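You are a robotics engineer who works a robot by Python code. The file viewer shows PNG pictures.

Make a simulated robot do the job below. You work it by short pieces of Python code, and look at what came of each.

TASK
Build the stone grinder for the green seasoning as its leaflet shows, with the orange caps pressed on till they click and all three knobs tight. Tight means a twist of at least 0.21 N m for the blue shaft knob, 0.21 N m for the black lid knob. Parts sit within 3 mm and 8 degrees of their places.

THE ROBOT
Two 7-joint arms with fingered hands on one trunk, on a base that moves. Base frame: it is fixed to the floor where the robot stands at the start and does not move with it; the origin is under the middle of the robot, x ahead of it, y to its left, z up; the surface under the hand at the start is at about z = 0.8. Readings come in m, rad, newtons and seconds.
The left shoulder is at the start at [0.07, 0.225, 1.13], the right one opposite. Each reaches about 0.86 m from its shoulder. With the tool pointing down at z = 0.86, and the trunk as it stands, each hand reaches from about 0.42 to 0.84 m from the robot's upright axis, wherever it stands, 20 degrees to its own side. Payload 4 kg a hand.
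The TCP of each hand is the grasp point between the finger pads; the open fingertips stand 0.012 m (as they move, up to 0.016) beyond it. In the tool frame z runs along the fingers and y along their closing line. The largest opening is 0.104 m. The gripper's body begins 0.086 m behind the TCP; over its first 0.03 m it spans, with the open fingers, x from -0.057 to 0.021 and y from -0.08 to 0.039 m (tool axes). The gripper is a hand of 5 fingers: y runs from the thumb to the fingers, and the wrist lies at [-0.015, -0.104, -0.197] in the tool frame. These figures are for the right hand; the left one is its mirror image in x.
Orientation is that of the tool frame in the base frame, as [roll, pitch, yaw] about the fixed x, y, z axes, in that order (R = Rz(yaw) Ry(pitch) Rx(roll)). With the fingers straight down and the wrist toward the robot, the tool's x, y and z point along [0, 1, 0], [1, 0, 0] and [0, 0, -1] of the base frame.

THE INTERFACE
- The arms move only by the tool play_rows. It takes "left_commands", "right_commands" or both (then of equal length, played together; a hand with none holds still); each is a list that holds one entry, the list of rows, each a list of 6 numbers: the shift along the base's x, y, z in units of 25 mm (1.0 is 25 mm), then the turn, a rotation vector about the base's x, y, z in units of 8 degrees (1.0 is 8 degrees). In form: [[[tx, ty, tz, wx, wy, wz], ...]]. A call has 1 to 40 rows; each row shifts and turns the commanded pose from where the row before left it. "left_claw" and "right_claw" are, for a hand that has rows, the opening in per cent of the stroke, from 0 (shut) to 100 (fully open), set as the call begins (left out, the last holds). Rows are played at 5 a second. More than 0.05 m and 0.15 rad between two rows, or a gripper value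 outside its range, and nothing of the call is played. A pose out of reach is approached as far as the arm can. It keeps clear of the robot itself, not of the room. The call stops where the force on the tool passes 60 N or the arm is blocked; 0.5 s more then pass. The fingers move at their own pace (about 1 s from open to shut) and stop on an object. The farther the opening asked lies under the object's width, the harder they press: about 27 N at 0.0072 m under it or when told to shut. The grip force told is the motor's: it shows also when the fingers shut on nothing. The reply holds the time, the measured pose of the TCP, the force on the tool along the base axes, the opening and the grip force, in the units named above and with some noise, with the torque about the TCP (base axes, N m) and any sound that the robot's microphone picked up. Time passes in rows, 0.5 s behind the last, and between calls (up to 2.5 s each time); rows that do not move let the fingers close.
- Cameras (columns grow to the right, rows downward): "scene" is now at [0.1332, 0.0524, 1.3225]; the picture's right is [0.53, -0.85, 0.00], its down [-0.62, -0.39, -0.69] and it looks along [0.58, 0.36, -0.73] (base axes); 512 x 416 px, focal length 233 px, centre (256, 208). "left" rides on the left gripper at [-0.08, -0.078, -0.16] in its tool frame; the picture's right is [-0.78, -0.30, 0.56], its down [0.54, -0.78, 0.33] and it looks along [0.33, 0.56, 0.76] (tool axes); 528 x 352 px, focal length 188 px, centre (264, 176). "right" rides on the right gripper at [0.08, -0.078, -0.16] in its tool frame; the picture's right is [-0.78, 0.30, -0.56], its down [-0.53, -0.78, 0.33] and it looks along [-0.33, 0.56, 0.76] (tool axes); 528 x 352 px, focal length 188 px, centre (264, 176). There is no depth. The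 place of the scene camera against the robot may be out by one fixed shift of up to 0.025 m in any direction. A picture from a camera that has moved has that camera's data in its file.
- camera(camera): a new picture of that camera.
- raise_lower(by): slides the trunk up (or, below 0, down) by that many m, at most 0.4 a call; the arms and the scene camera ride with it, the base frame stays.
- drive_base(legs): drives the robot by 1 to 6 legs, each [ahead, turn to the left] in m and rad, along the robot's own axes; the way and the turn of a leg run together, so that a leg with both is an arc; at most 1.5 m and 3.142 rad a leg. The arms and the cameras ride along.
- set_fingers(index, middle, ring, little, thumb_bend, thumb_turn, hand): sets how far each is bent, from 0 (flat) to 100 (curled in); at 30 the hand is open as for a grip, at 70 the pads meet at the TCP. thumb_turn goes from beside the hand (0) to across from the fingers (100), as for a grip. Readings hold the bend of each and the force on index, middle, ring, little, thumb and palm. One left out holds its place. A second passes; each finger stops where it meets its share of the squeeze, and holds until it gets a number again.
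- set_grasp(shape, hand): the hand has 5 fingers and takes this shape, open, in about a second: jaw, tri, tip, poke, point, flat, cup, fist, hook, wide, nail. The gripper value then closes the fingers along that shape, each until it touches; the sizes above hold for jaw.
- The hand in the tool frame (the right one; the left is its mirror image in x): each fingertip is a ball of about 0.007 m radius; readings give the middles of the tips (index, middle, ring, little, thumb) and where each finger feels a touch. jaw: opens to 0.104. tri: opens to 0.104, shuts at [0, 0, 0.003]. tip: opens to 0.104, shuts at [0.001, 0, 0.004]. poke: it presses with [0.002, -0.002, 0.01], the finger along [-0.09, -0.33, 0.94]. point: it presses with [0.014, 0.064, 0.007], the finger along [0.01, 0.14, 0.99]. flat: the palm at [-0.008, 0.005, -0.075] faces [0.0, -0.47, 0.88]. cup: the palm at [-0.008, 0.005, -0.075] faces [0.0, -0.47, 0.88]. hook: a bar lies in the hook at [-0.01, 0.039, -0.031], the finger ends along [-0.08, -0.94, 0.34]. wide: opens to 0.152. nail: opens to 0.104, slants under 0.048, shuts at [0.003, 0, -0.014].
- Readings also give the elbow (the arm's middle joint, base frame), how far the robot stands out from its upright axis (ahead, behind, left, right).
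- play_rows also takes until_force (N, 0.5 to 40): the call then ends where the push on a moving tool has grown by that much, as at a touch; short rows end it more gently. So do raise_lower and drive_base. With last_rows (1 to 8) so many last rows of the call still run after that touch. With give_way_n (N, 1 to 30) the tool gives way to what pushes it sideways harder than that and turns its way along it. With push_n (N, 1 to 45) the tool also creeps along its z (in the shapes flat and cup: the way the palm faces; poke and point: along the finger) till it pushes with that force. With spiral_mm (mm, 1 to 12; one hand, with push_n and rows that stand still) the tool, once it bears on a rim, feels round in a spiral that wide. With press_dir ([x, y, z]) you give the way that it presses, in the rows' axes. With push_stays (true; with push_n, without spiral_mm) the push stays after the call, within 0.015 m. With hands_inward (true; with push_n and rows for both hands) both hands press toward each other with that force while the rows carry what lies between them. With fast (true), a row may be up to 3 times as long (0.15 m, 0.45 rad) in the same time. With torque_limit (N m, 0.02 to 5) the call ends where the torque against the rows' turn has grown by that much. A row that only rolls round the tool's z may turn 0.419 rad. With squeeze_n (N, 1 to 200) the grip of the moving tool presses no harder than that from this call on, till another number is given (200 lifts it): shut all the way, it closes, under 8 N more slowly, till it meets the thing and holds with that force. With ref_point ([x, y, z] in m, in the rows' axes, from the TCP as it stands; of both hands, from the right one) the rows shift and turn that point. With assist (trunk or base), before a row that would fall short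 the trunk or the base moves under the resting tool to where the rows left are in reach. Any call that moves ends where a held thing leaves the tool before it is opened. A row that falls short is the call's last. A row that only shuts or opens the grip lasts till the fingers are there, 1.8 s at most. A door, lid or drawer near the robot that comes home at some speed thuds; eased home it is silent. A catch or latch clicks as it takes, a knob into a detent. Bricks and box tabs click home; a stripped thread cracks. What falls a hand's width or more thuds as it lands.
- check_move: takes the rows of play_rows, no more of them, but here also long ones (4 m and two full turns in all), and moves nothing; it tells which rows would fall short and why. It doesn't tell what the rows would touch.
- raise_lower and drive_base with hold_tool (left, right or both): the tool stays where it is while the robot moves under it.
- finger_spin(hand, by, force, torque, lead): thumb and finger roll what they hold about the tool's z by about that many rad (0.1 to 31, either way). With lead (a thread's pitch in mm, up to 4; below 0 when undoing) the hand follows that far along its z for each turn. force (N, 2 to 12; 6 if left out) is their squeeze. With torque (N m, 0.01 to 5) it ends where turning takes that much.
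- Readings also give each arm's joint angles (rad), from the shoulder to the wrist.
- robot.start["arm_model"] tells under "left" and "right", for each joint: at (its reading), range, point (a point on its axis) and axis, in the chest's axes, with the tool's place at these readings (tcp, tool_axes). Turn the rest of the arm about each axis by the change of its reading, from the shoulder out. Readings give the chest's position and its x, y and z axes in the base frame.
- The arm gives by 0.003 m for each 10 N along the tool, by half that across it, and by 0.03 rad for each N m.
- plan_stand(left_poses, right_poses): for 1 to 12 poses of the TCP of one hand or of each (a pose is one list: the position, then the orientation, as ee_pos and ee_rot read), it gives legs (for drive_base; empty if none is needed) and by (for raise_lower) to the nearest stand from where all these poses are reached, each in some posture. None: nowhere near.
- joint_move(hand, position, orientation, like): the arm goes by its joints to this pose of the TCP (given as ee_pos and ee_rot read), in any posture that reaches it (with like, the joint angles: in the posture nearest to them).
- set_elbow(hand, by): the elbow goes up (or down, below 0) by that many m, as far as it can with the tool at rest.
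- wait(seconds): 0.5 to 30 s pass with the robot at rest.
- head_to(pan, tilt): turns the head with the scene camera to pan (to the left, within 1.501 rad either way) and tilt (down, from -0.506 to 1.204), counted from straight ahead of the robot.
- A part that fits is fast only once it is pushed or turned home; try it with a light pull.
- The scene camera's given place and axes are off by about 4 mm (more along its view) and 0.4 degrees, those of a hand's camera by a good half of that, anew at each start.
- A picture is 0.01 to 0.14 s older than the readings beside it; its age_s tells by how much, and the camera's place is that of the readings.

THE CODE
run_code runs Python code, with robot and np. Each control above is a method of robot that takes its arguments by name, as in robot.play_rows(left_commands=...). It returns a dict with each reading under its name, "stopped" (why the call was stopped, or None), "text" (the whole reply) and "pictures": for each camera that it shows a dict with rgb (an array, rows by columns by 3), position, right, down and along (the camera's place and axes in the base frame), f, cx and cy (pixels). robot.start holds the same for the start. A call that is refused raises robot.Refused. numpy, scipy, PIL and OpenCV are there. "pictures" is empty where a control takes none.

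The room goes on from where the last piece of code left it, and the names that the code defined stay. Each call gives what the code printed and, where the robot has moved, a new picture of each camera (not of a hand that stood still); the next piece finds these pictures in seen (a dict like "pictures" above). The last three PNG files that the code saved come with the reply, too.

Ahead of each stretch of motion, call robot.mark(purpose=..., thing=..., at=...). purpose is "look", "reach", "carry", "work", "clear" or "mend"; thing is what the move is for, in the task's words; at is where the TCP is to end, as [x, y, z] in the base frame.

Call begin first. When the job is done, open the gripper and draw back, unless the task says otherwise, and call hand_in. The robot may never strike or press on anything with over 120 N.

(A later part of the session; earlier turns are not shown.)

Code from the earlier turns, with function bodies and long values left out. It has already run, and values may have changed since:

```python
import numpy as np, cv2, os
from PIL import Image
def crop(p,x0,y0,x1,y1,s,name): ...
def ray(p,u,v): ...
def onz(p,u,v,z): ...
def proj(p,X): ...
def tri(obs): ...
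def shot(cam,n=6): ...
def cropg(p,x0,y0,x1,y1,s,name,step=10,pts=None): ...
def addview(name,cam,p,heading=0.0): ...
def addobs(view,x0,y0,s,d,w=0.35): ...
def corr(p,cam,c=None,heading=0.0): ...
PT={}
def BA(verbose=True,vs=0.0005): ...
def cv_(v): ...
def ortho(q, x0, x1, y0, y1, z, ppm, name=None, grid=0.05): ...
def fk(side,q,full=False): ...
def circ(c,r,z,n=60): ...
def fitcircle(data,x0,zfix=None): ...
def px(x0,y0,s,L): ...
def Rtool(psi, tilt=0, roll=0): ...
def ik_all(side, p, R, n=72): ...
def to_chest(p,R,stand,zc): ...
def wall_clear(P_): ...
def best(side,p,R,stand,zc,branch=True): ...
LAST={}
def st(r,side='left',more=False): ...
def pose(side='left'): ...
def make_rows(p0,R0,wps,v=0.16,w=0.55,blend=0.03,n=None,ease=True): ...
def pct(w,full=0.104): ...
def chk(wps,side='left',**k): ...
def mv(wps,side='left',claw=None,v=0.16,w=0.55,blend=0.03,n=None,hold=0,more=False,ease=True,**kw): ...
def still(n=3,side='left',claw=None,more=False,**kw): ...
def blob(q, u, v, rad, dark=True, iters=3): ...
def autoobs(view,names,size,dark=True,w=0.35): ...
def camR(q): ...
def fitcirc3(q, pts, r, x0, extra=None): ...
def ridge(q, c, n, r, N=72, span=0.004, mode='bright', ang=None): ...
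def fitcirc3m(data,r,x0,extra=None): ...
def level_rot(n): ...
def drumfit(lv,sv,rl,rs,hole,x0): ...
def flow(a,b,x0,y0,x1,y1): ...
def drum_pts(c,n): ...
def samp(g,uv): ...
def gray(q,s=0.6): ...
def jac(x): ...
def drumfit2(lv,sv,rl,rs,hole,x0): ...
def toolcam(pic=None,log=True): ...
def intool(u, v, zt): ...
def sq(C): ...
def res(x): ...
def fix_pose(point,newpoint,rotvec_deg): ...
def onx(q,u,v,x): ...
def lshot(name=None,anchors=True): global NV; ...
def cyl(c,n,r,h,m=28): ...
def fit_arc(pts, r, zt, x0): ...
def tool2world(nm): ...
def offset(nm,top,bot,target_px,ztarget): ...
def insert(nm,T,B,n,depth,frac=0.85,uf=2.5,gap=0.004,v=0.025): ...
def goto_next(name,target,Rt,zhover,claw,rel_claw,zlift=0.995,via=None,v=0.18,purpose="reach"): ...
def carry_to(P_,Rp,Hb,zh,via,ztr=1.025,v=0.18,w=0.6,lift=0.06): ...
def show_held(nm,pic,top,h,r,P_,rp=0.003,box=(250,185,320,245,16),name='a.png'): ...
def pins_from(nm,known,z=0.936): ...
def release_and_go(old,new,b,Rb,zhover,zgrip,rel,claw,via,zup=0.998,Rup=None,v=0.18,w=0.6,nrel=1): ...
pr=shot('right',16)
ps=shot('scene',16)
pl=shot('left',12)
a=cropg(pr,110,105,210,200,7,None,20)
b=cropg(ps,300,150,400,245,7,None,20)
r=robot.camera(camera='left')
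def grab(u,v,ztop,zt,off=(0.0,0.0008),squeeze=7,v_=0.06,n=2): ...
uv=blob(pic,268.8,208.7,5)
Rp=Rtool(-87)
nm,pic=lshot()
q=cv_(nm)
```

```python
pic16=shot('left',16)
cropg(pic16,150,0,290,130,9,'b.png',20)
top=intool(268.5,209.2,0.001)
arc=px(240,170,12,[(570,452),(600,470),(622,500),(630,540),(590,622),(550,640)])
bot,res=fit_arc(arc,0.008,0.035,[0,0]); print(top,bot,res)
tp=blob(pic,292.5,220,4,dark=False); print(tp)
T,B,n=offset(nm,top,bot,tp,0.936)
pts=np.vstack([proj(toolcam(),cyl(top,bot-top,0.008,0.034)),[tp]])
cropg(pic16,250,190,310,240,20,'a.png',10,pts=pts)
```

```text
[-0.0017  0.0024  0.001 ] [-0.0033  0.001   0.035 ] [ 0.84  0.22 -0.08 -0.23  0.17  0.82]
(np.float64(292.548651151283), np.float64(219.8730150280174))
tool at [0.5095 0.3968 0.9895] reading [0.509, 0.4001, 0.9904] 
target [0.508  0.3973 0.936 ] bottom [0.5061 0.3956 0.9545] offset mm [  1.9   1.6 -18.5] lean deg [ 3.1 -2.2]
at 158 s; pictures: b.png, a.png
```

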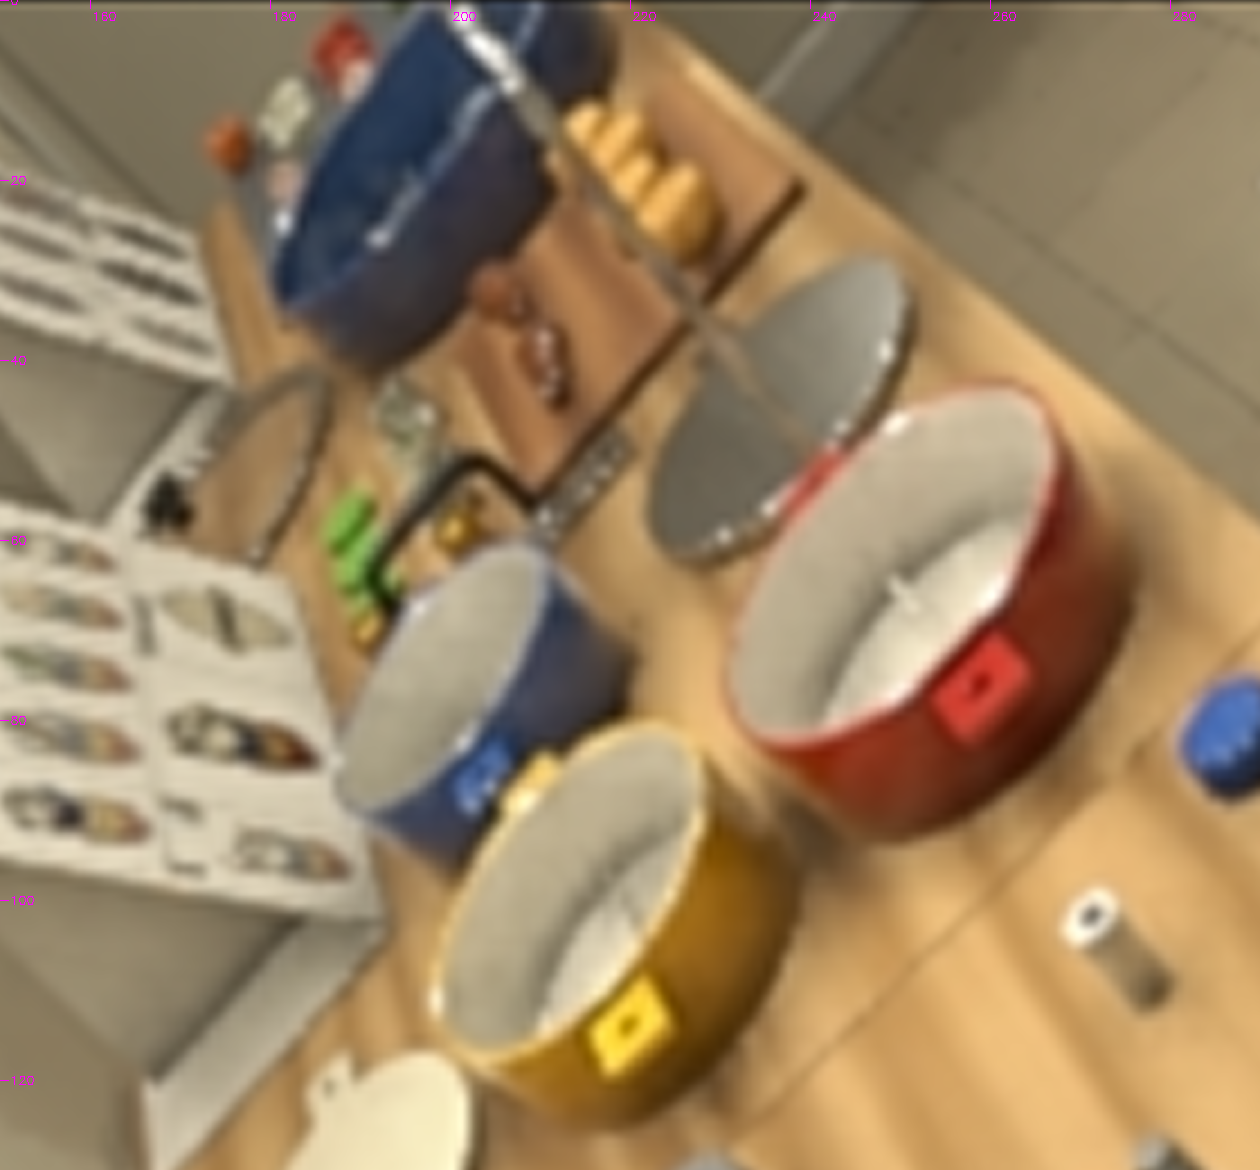

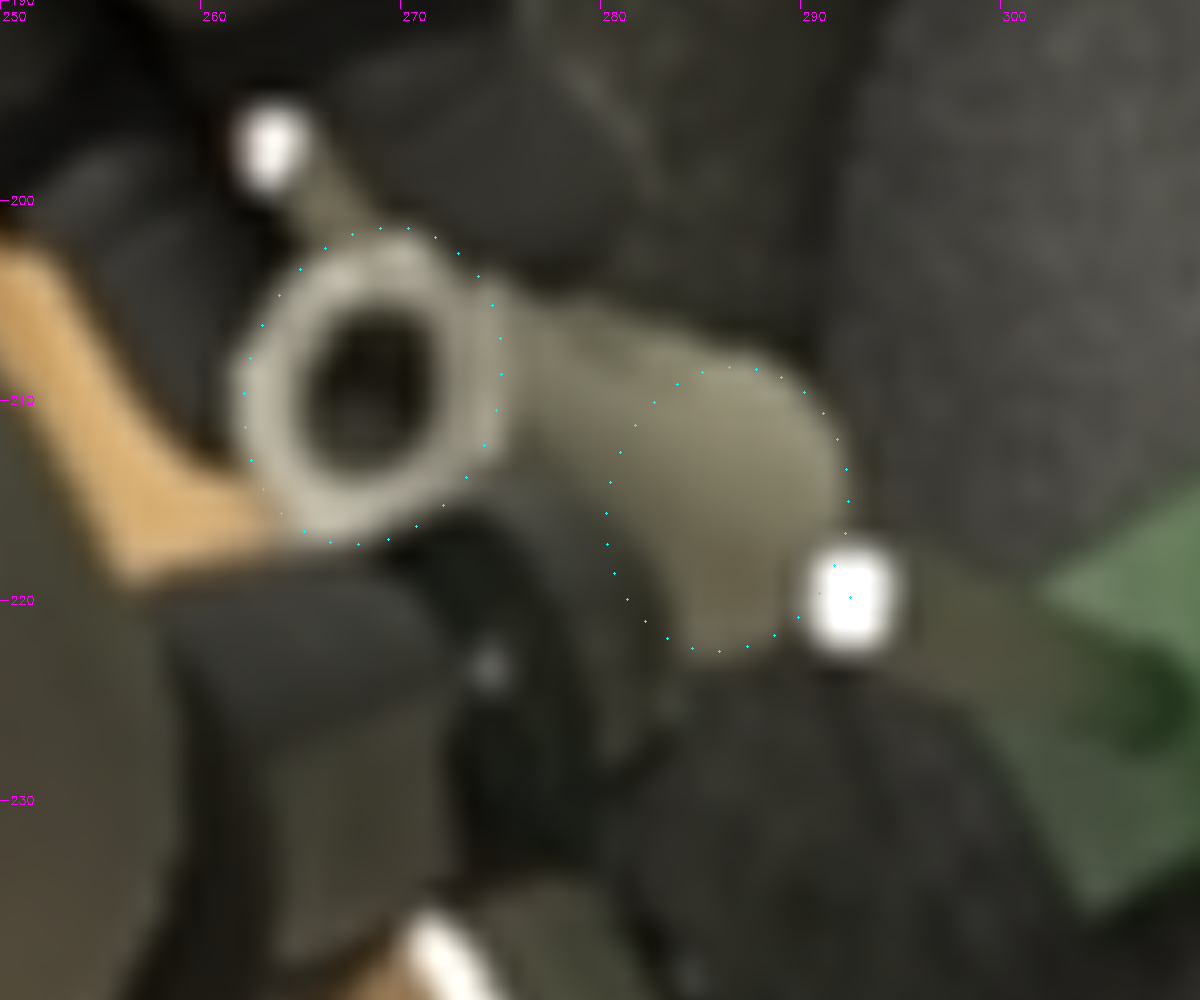

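```python
insert(nm,T,B,n,0.042)
nm,pic=lshot(); cropg(pic,230,160,350,270,10,'a.png',10)
```

```text
t 160.9 stop None pos [0.5086, 0.4024, 0.9303] rot [3.114, -0.036, 0.058] F [0.3, 0.2, -0.7] T [-0.03, 0.0, 0.0] w 0.0049 gf 6.9 ff [3.2, 5.3, 0.0, 0.1, 7.5, 0.0]
    left_touch : [[-0.0049, 0.0062, 0.0045], [0.0063, 0.0069, 0.0038], None, None, [-0.0002, -0.0048, 0.0023]]
    left joints allow a turn about the tool's z of : [1.92, -0.873]
   q [0.888, 1.22, -1.203, 1.36, 2.124, -1.185, -1.663] elbow [0.2142, 0.5307, 1.2246] chest [0.0392, -0.0004, 1.3018] 
   bend [67.0, 67.0, 100.0, 100.0, 68.0, 100.0] tips [[-0.0093, 0.0114, 0.0046], [0.0087, 0.0104, 0.0053], [0.0254, -0.0036, -0.0652], [0.0375, -0.0053, -0.0713], [-0.0007, -0.0112, 0.0033]]
   err mm [-0.7 -0.5  0.4] deg [ 0.32  0.57 -0.32]
at 161 s; pictures: scene, left, a.png
```

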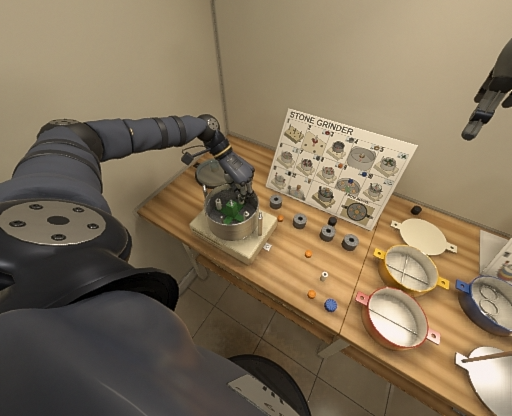

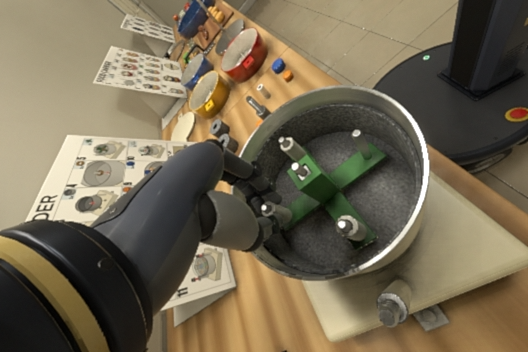

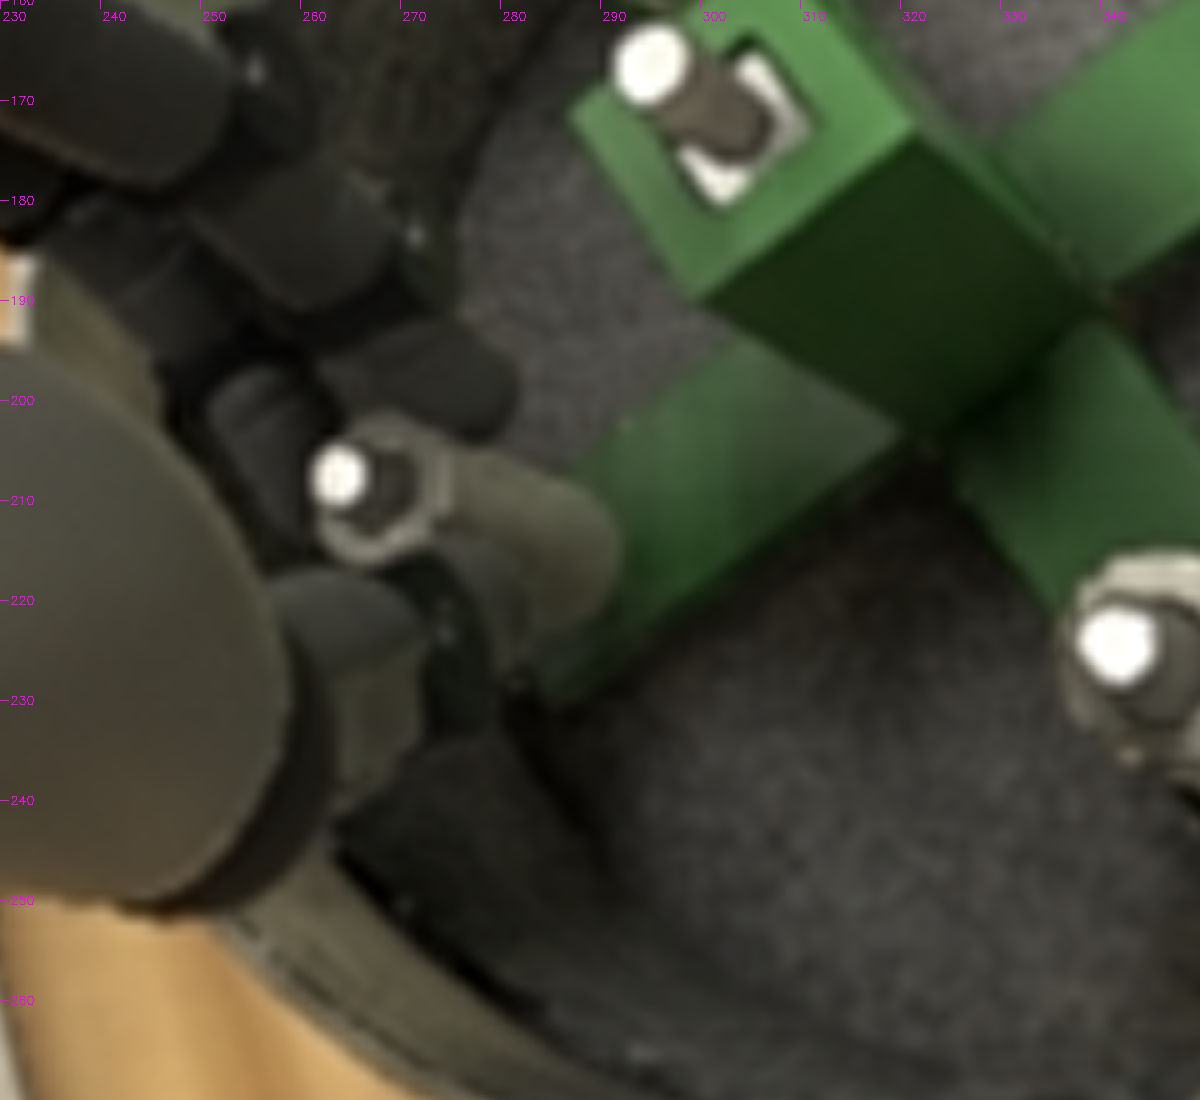

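```python
robot.mark(purpose='clear',thing='white bush',at=[0.5086,0.4024,0.998])
still(2,claw=pct(0.02))
p,R=pose()
robot.mark(purpose='reach',thing='white bush',at=[0.4966,0.0644,0.8335])
Rg=Rtool(-72)
tgt=PT['bush4']-Rg@np.array([0,0.001,0]); 
wps=[(p+[0,0,0.072],None),([0.505,0.24,1.0],None),([tgt[0]+0.001,tgt[1]+0.01,0.91],Rg),([tgt[0],tgt[1],0.861],Rg)]
chk(wps,v=0.18,w=0.6,blend=0.025)
rows=make_rows(p,R,wps,v=0.18,w=0.6,blend=0.025)
st(robot.play_rows(left_commands=[rows[:4]]))
st(robot.play_rows(left_commands=[rows[4:]],left_claw=pct(0.026)),more=True)
nm,pic=lshot(); print(proj(cv_(nm),PT['bush4'][None])); cropg(pic,240,170,330,250,12,'a.png',10)
```

```text
t 162.5 stop None pos [0.5085, 0.4024, 0.9307] rot [3.112, -0.039, 0.057] F [0.1, 0.3, -0.7] T [0.02, 0.0, 0.02] w 0.0195 gf 0.0 ff [0.1, 0.0, 0.0, 0.1, 0.0, 0.0]
    left_mean force : [0.0, 0.07, 0.03]
    right_mean force : [-0.09, -0.22, -0.09]
    left joints allow a turn about the tool's z of : [1.92, -0.873]
16 rows; every row is in reach
t 163.9 stop None pos [0.5062, 0.3721, 1.0015] rot [3.116, -0.043, 0.059] F [0.2, -0.3, 0.1] T [-0.03, 0.0, -0.03] w 0.0195 gf 0.1 ff [0.1, 0.1, 0.1, 0.1, 0.1, 0.0]
    left joints allow a turn about the tool's z of : [2.094, -3.665]
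t 166.7 stop None pos [0.4956, 0.0647, 0.8602] rot [3.14, -0.006, 0.313] F [-0.2, -0.6, -0.4] T [0.02, 0.01, -0.02] w 0.0245 gf 0.2 ff [0.1, 0.1, 0.0, 0.0, 0.0, 0.1]
    left joints allow a turn about the tool's z of : [2.967, -2.269]
   q [0.881, 0.698, -1.445, 1.731, 1.162, -0.71, -0.286] elbow [0.3166, 0.4215, 1.137] chest [0.0402, 0.0, 1.3045] 
   bend [60.0, 60.0, 95.0, 96.0, 61.0, 100.0] tips [[-0.0091, 0.0199, 0.0045], [0.0087, 0.0204, 0.0036], [0.0249, -0.0069, -0.0552], [0.0361, -0.0092, -0.0616], [-0.0009, -0.0203, 0.0031]]
[[278.9406 217.2453]]
at 167 s; pictures: scene, left, a.png
```

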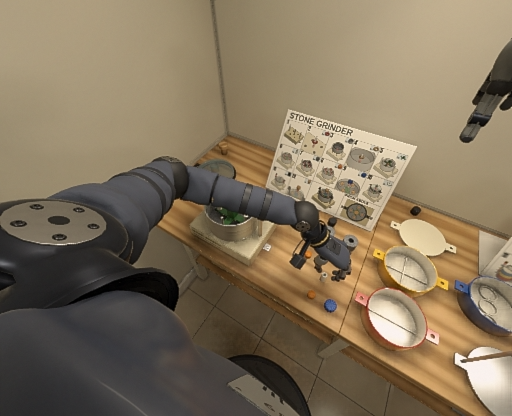

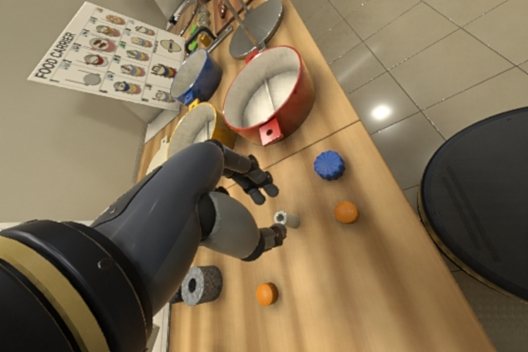

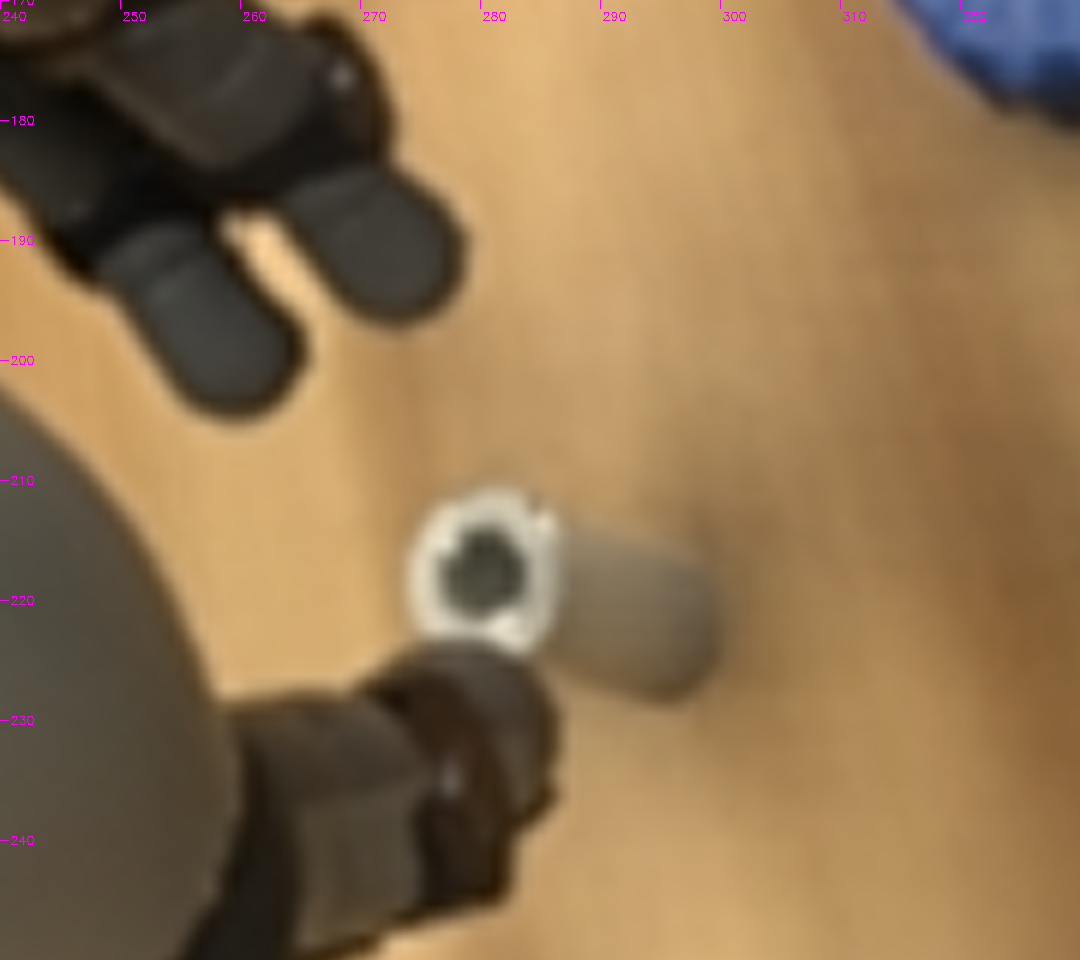

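```python
uv=blob(pic,280.2,217.5,5); print(uv)
r=grab(*uv,0.834,0.8325,off=(0,0.0015))
assert r['left_gripper_force']>3 and r['left_grip_width']>0.002
z_grab=pose()[0][2]; print('top z_tool',z_grab-0.834)
robot.mark(purpose='carry',thing='white bush',at=[0.406,0.3823,0.928])
Rp=Rtool(-76)
carry_to(PT['pN'],Rp,[0.0,0.0015,0.0],0.992,[([0.45,0.21,1.025],None)])
nm,pic=lshot(); 
q=cv_(nm); print(proj(q,np.array([PT[k] for k in ['pF','pL','pN','pR','shaft']])))
cropg(pic,250,190,310,240,20,'a.png',10); cropg(pic,160,120,400,330,5,'b.png',20)
```

```text
(np.float64(280.4644460161455), np.float64(217.80724929198914))
in tool [ 0.0005 -0.0015  0.0262]
t 168.0 stop None pos [0.4954, 0.0684, 0.8317] rot [-3.141, -0.007, 0.311] F [-0.7, 0.0, 0.8] T [-0.04, 0.0, -0.01] w 0.0245 gf 0.0 ff [0.0, 0.0, 0.0, 0.1, 0.0, 0.0]
    left joints allow a turn about the tool's z of : [2.793, -2.443]
   err mm [ 0.2  0.7 -0.8] deg [ 0.14 -0.02 -0.11]
t 169.7 stop None pos [0.4956, 0.0685, 0.8317] rot [3.141, -0.007, 0.313] F [-0.3, 1.1, -0.6] T [0.01, 0.01, 0.0] w 0.0065 gf 6.6 ff [2.4, 4.6, 0.1, 0.0, 5.5, 0.0]
    left_mean force : [-0.08, 0.13, 0.08]
    left_touch : [[-0.0044, 0.0074, 0.0038], [0.0067, 0.0087, 0.0047], None, None, [0.0016, -0.0053, 0.0024]]
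    right_mean force : [0.07, 0.14, -0.08]
    left joints allow a turn about the tool's z of : [2.793, -2.443]
   q [0.845, 0.679, -1.457, 1.663, 1.173, -0.661, -0.344] elbow [0.31, 0.4173, 1.1261] chest [0.0402, 0.0001, 1.3045] 
   bend [69.0, 65.0, 99.0, 100.0, 68.0, 100.0] tips [[-0.0091, 0.0077, 0.0042], [0.0097, 0.0128, 0.0041], [0.0247, -0.0074, -0.0623], [0.0359, -0.0077, -0.0672], [-0.0004, -0.0116, 0.0019]]
top z_tool -0.0022999999999999687
16 rows; every row is in reach
t 173.3 stop None pos [0.406, 0.3837, 0.9914] rot [3.14, 0.002, 0.247] F [-0.5, 0.1, 0.3] T [-0.01, 0.0, -0.03] w 0.0072 gf 7.1 ff [2.7, 5.6, 0.0, 0.0, 5.9, 0.0]
    left_touch : [[-0.0045, 0.0072, 0.0048], [0.0068, 0.0075, 0.0046], None, None, [0.0016, -0.0057, 0.0033]]
    left joints allow a turn about the tool's z of : [2.443, -0.698]
   q [0.88, 1.625, -1.278, 1.904, 2.159, -0.935, -1.368] elbow [0.1166, 0.5561, 1.3073] chest [0.0406, 0.0003, 1.3041] 
   bend [69.0, 65.0, 100.0, 100.0, 67.0, 100.0] tips [[-0.0089, 0.0094, 0.004], [0.0097, 0.0128, 0.0041], [0.0253, -0.005, -0.0653], [0.0365, -0.0062, -0.071], [-0.0004, -0.0116, 0.0019]]
   err mm [ 0.3 -0.  -0.6] deg [-0.12  0.09  0.15]
[[229.9542 246.2344]
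 [266.7845 277.5525]
 [292.0893 220.0512]
 [251.3724 199.2741]
 [249.0229 232.0651]]
at 173 s; pictures: scene, left, a.png, b.png
```

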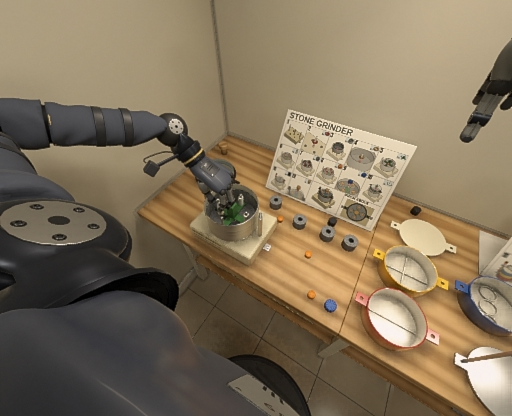

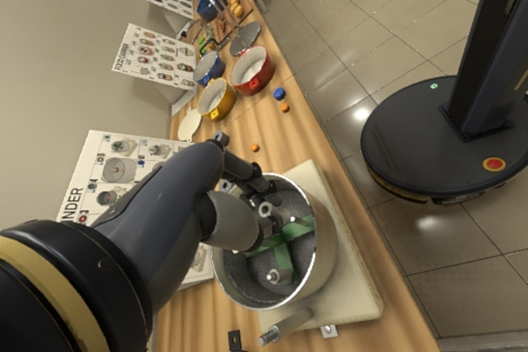

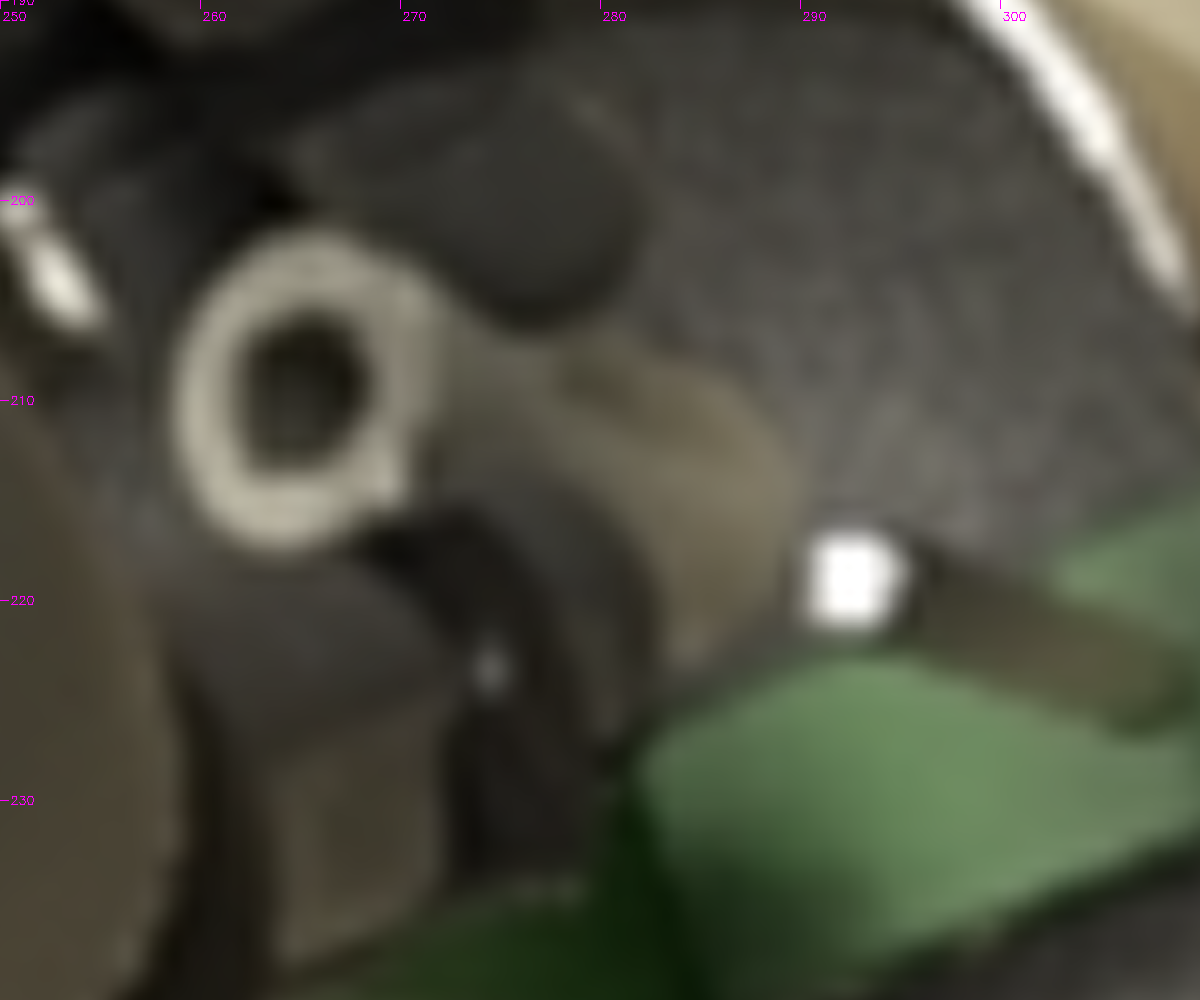

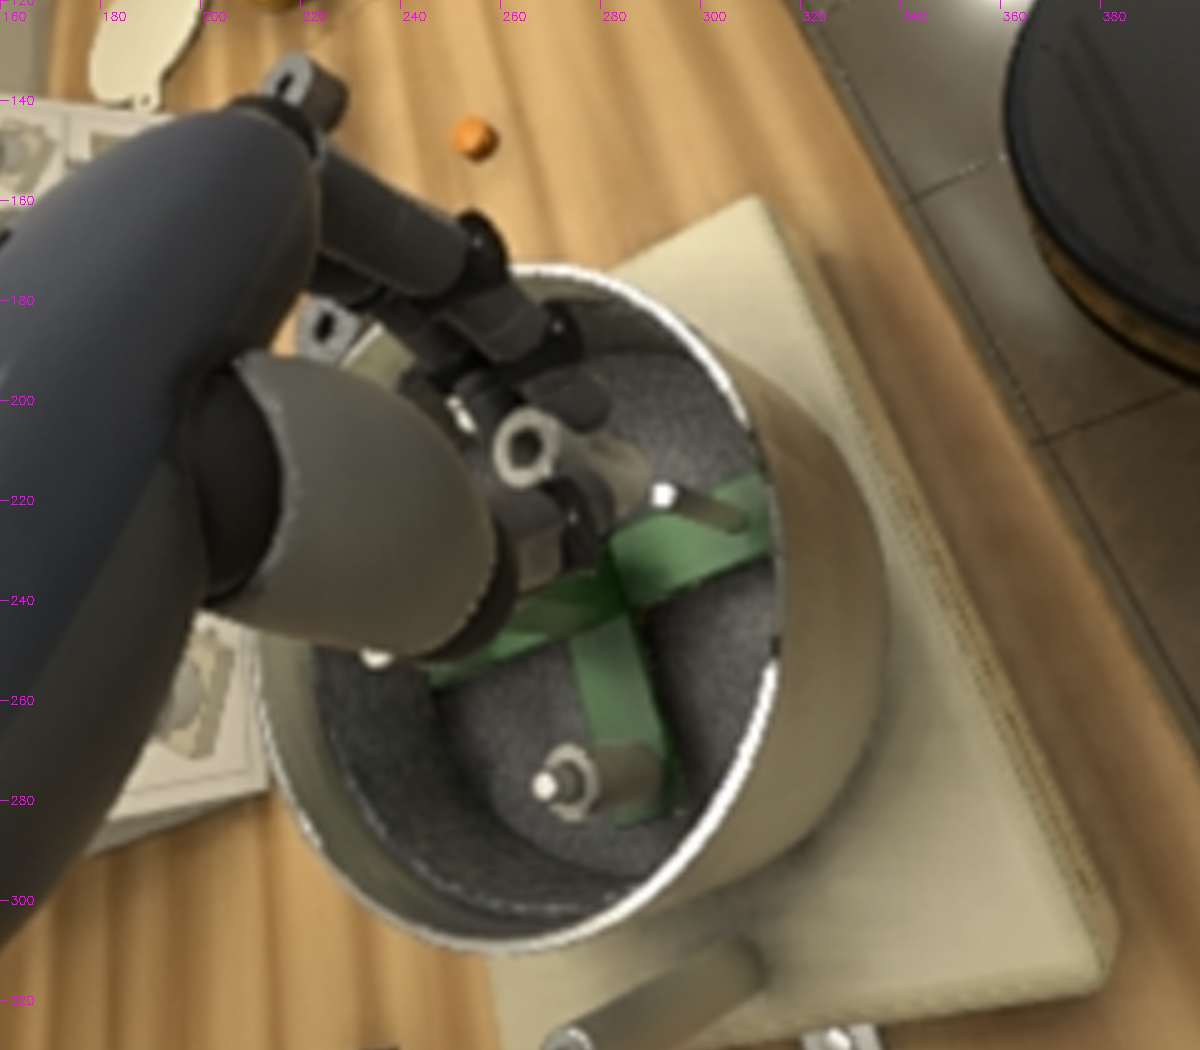

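```python
pic16=shot('left',16)
uv=blob(pic16,265.1,209.5,5.5); top=intool(*uv,-0.002)
arc=px(250,190,20,[(735,385),(778,430),(800,490),(792,560),(755,625),(700,668)])
bot,res=fit_arc(arc,0.008,0.032,[0,0]); print(uv,top,bot,res)
tp=blob(pic16,292.6,219,4,dark=False); print(tp)
T,B,n=offset(nm,top,bot,tp,0.936)
pts=np.vstack([proj(toolcam(),cyl(top,bot-top,0.008,0.034)),[tp]])
e=dict(pic16); e['rgb']=np.clip(pic16['rgb'].astype(float)*1.8,0,255).astype(np.uint8)
cropg(e,250,190,310,240,20,'a.png',10,pts=pts)
```

```text
(np.float64(265.2597475432586), np.float64(209.38233107299465)) [ 0.0003  0.0027 -0.002 ] [-0.0014  0.0009  0.032 ] [ 0.28  0.01 -0.01 -0.16 -0.09  0.39]
(np.float64(292.6084770817315), np.float64(218.9441309743984))
tool at [0.4062 0.3827 0.9913] reading [0.406, 0.3837, 0.9914] 
target [0.4052 0.3811 0.936 ] bottom [0.4049 0.3815 0.9593] offset mm [  0.2  -0.4 -23.3] lean deg [ 3.6 -2.2]
at 173 s; pictures: a.png
```

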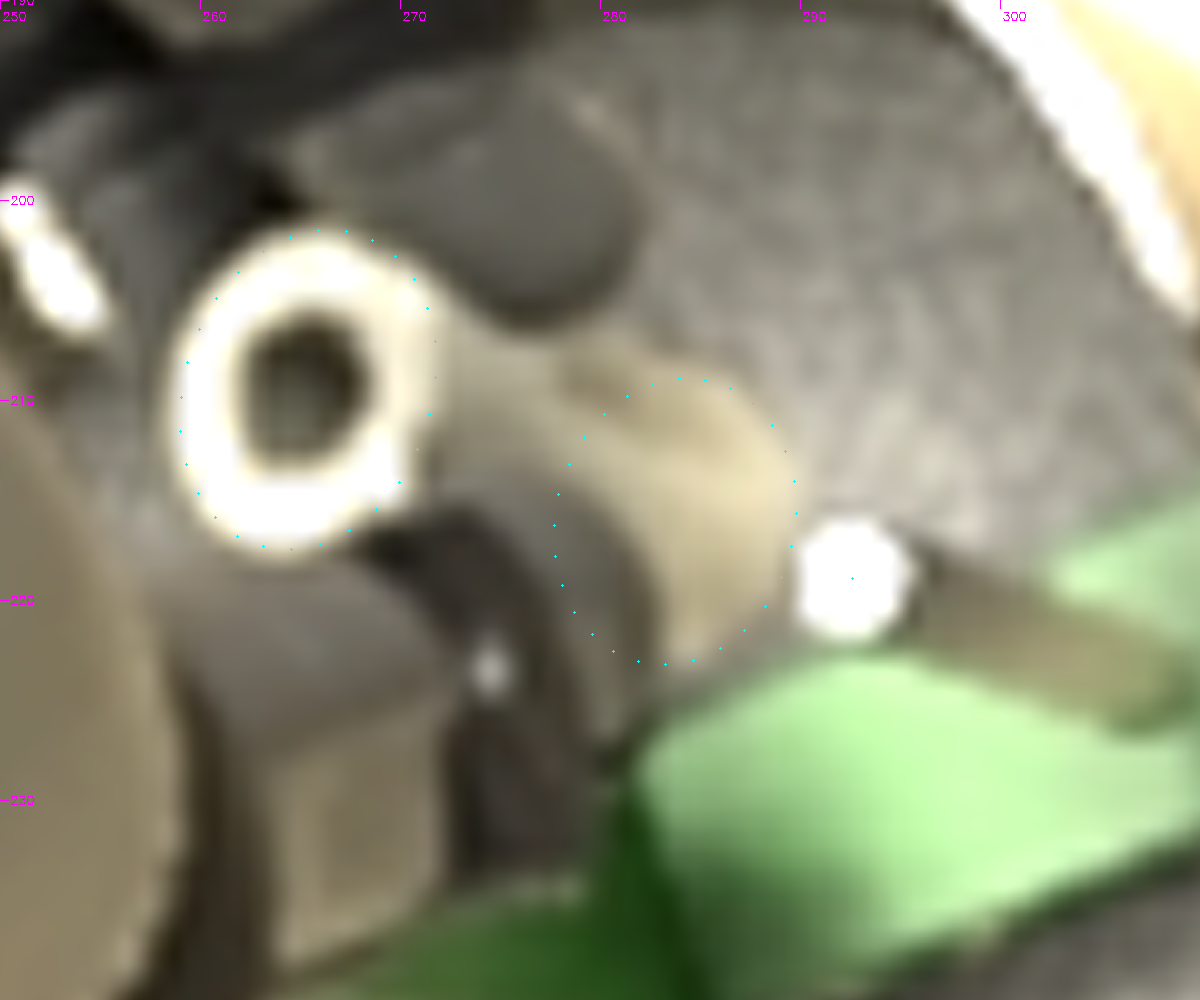

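```python
insert(nm,T,B,n,0.040)
nm,pic=lshot(); cropg(pic,230,160,350,270,10,'a.png',10)
```

```text
t 176.4 stop None pos [0.4033, 0.3845, 0.9277] rot [3.103, -0.04, 0.251] F [0.3, 0.2, 0.4] T [-0.01, 0.0, -0.01] w 0.0067 gf 6.8 ff [1.4, 5.8, 0.0, 0.0, 6.3, 0.1]
    left_touch : [[-0.004, 0.0063, 0.0044], [0.0073, 0.0083, 0.0033], None, None, [0.0015, -0.0063, 0.0029]]
    left joints allow a turn about the tool's z of : [2.443, -0.524]
   q [0.785, 1.562, -1.372, 1.824, 2.244, -0.766, -1.583] elbow [0.1305, 0.5542, 1.2938] chest [0.0402, 0.0003, 1.3041] 
   bend [69.0, 66.0, 100.0, 100.0, 67.0, 100.0] tips [[-0.0088, 0.0085, 0.0033], [0.0089, 0.0126, 0.0039], [0.0253, -0.005, -0.0653], [0.0365, -0.0062, -0.071], [-0.0004, -0.0116, 0.0019]]
   err mm [-1.2  0.2 -0.3] deg [0.42 0.2  0.2 ]
at 176 s; pictures: scene, left, a.png
```

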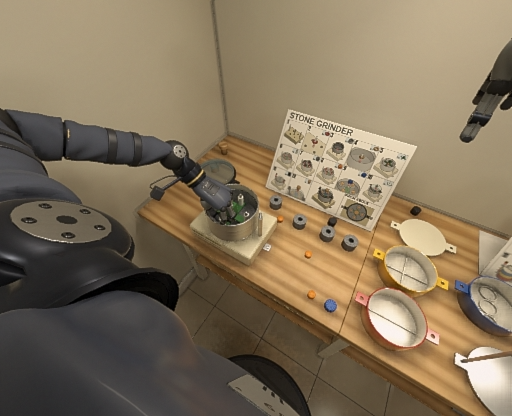

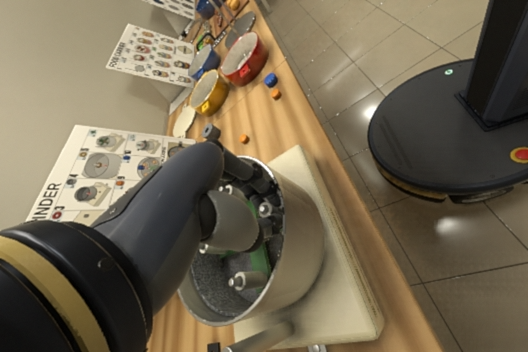

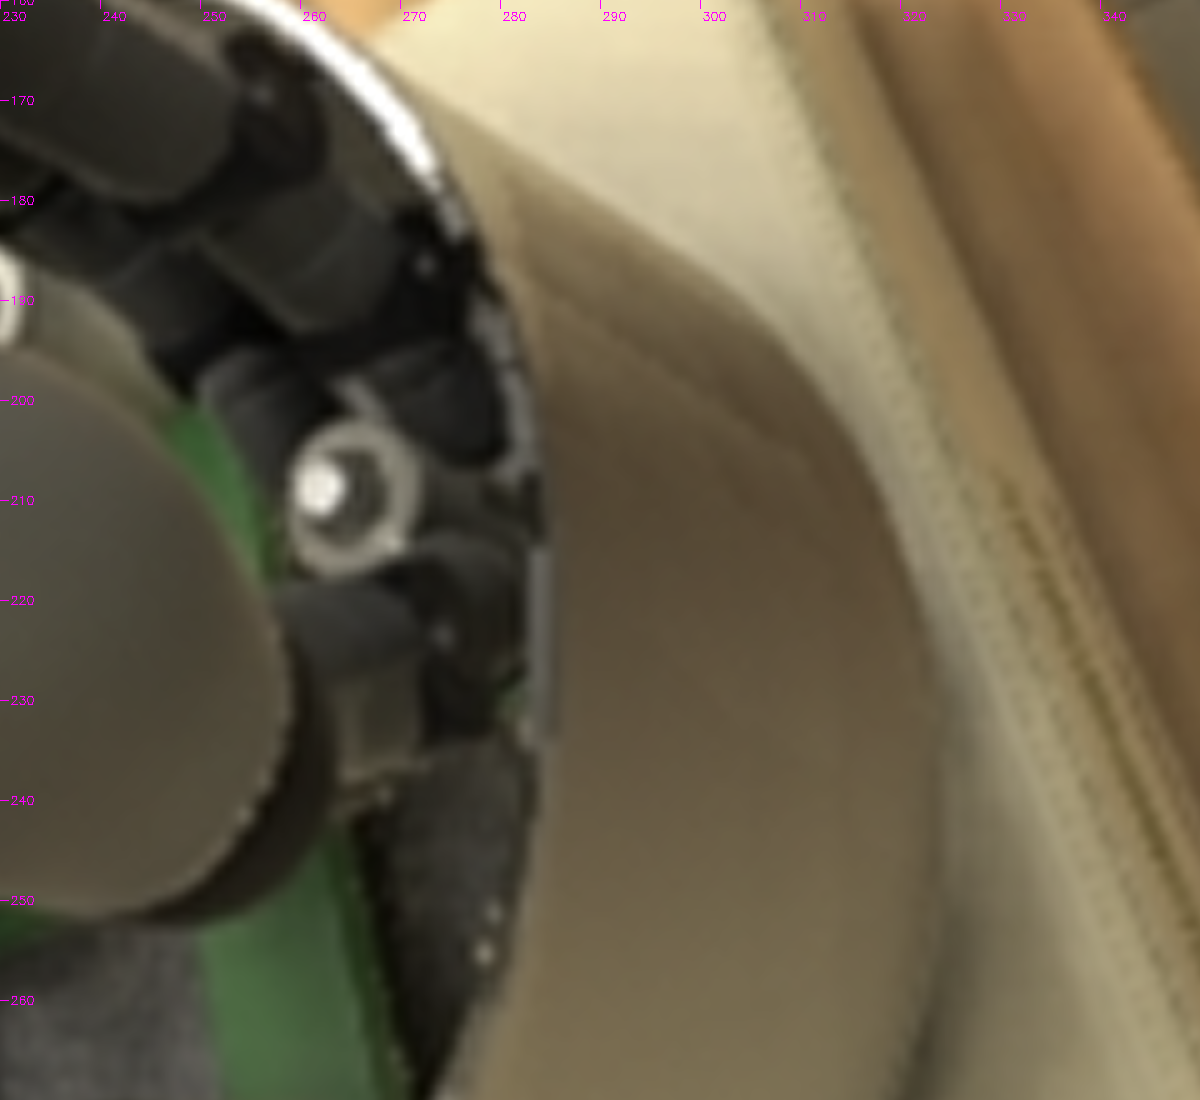

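```python
robot.mark(purpose='clear',thing='white bush',at=[0.4033,0.3845,0.998])
still(2,claw=pct(0.02))
p,R=pose()
robot.mark(purpose='reach',thing='grey stone',at=[0.6547,0.0563,0.831])
Rg=Rtool(-72)
tgt=PT['st4']
wps=[(p+[0,0,0.075],None),([0.53,0.22,1.0],None),([tgt[0]-0.01,tgt[1]+0.012,0.92],Rg),([tgt[0],tgt[1],0.868],Rg)]
chk(wps,v=0.18,w=0.6,blend=0.025)
mv(wps,v=0.18,w=0.6,blend=0.025,more=True)
st(robot.set_grasp(shape='tip',hand='left'),more=True)
nm,pic=lshot(); print(proj(cv_(nm),PT['st4'][None])); cropg(pic,230,160,350,270,10,'a.png',10)
ps=shot('scene',6); cropg(ps,195,175,275,250,14,'b.png',10)
```

```text
t 178.1 stop None pos [0.4034, 0.3845, 0.9278] rot [3.103, -0.04, 0.251] F [-0.5, 0.2, -0.2] T [-0.01, 0.02, -0.01] w 0.0189 gf 0.1 ff [0.0, 0.0, 0.1, 0.0, 0.0, 0.1]
    left_mean force : [0.41, 0.11, -0.12]
    right_mean force : [-0.04, 0.02, -0.17]
    left joints allow a turn about the tool's z of : [2.443, -0.524]
18 rows; every row is in reach
t 182.2 stop None pos [0.6567, 0.0543, 0.8677] rot [3.138, -0.003, 0.307] F [0.2, 0.5, 0.6] T [0.03, 0.01, 0.02] w 0.0183 gf 0.1 ff [0.0, 0.0, 0.0, 0.0, 0.0, 0.0]
    left joints allow a turn about the tool's z of : [0.524, -0.349]
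   q [1.061, 0.361, -1.388, 0.995, 1.67, -0.819, -0.874] elbow [0.3858, 0.324, 1.1521] chest [0.0399, -0.0001, 1.3025] 
   bend [62.0, 62.0, 95.0, 96.0, 63.0, 100.0] tips [[-0.0085, 0.0162, 0.0044], [0.0081, 0.0172, 0.0038], [0.0248, -0.0063, -0.0553], [0.0355, -0.0072, -0.062], [0.0003, -0.0172, 0.0032]]
   err mm [ 2.  -2.  -0.3] deg [-0.14 -0.23 -0.41]
t 183.1 stop None pos [0.6569, 0.0548, 0.868] rot [3.138, -0.003, 0.307] F [-0.6, 0.4, 0.1] T [0.01, 0.01, 0.0] w 0.0931 gf 0.0 ff [0.0, 0.0, 0.1, 0.1, 0.0, 0.1]
   q [1.063, 0.363, -1.389, 0.997, 1.669, -0.819, -0.873] elbow [0.3874, 0.3233, 1.154] chest [0.04, 0.0, 1.3025] 
   bend [31.0, 91.0, 95.0, 96.0, 33.0, 99.0] tips [[-0.001, 0.058, 0.0033], [0.01, -0.0042, -0.0437], [0.0248, -0.0063, -0.0553], [0.0355, -0.0072, -0.062], [-0.0009, -0.0592, 0.0021]]
[[286.8747 218.3466]]
at 184 s; pictures: scene, left, a.png, b.png
```

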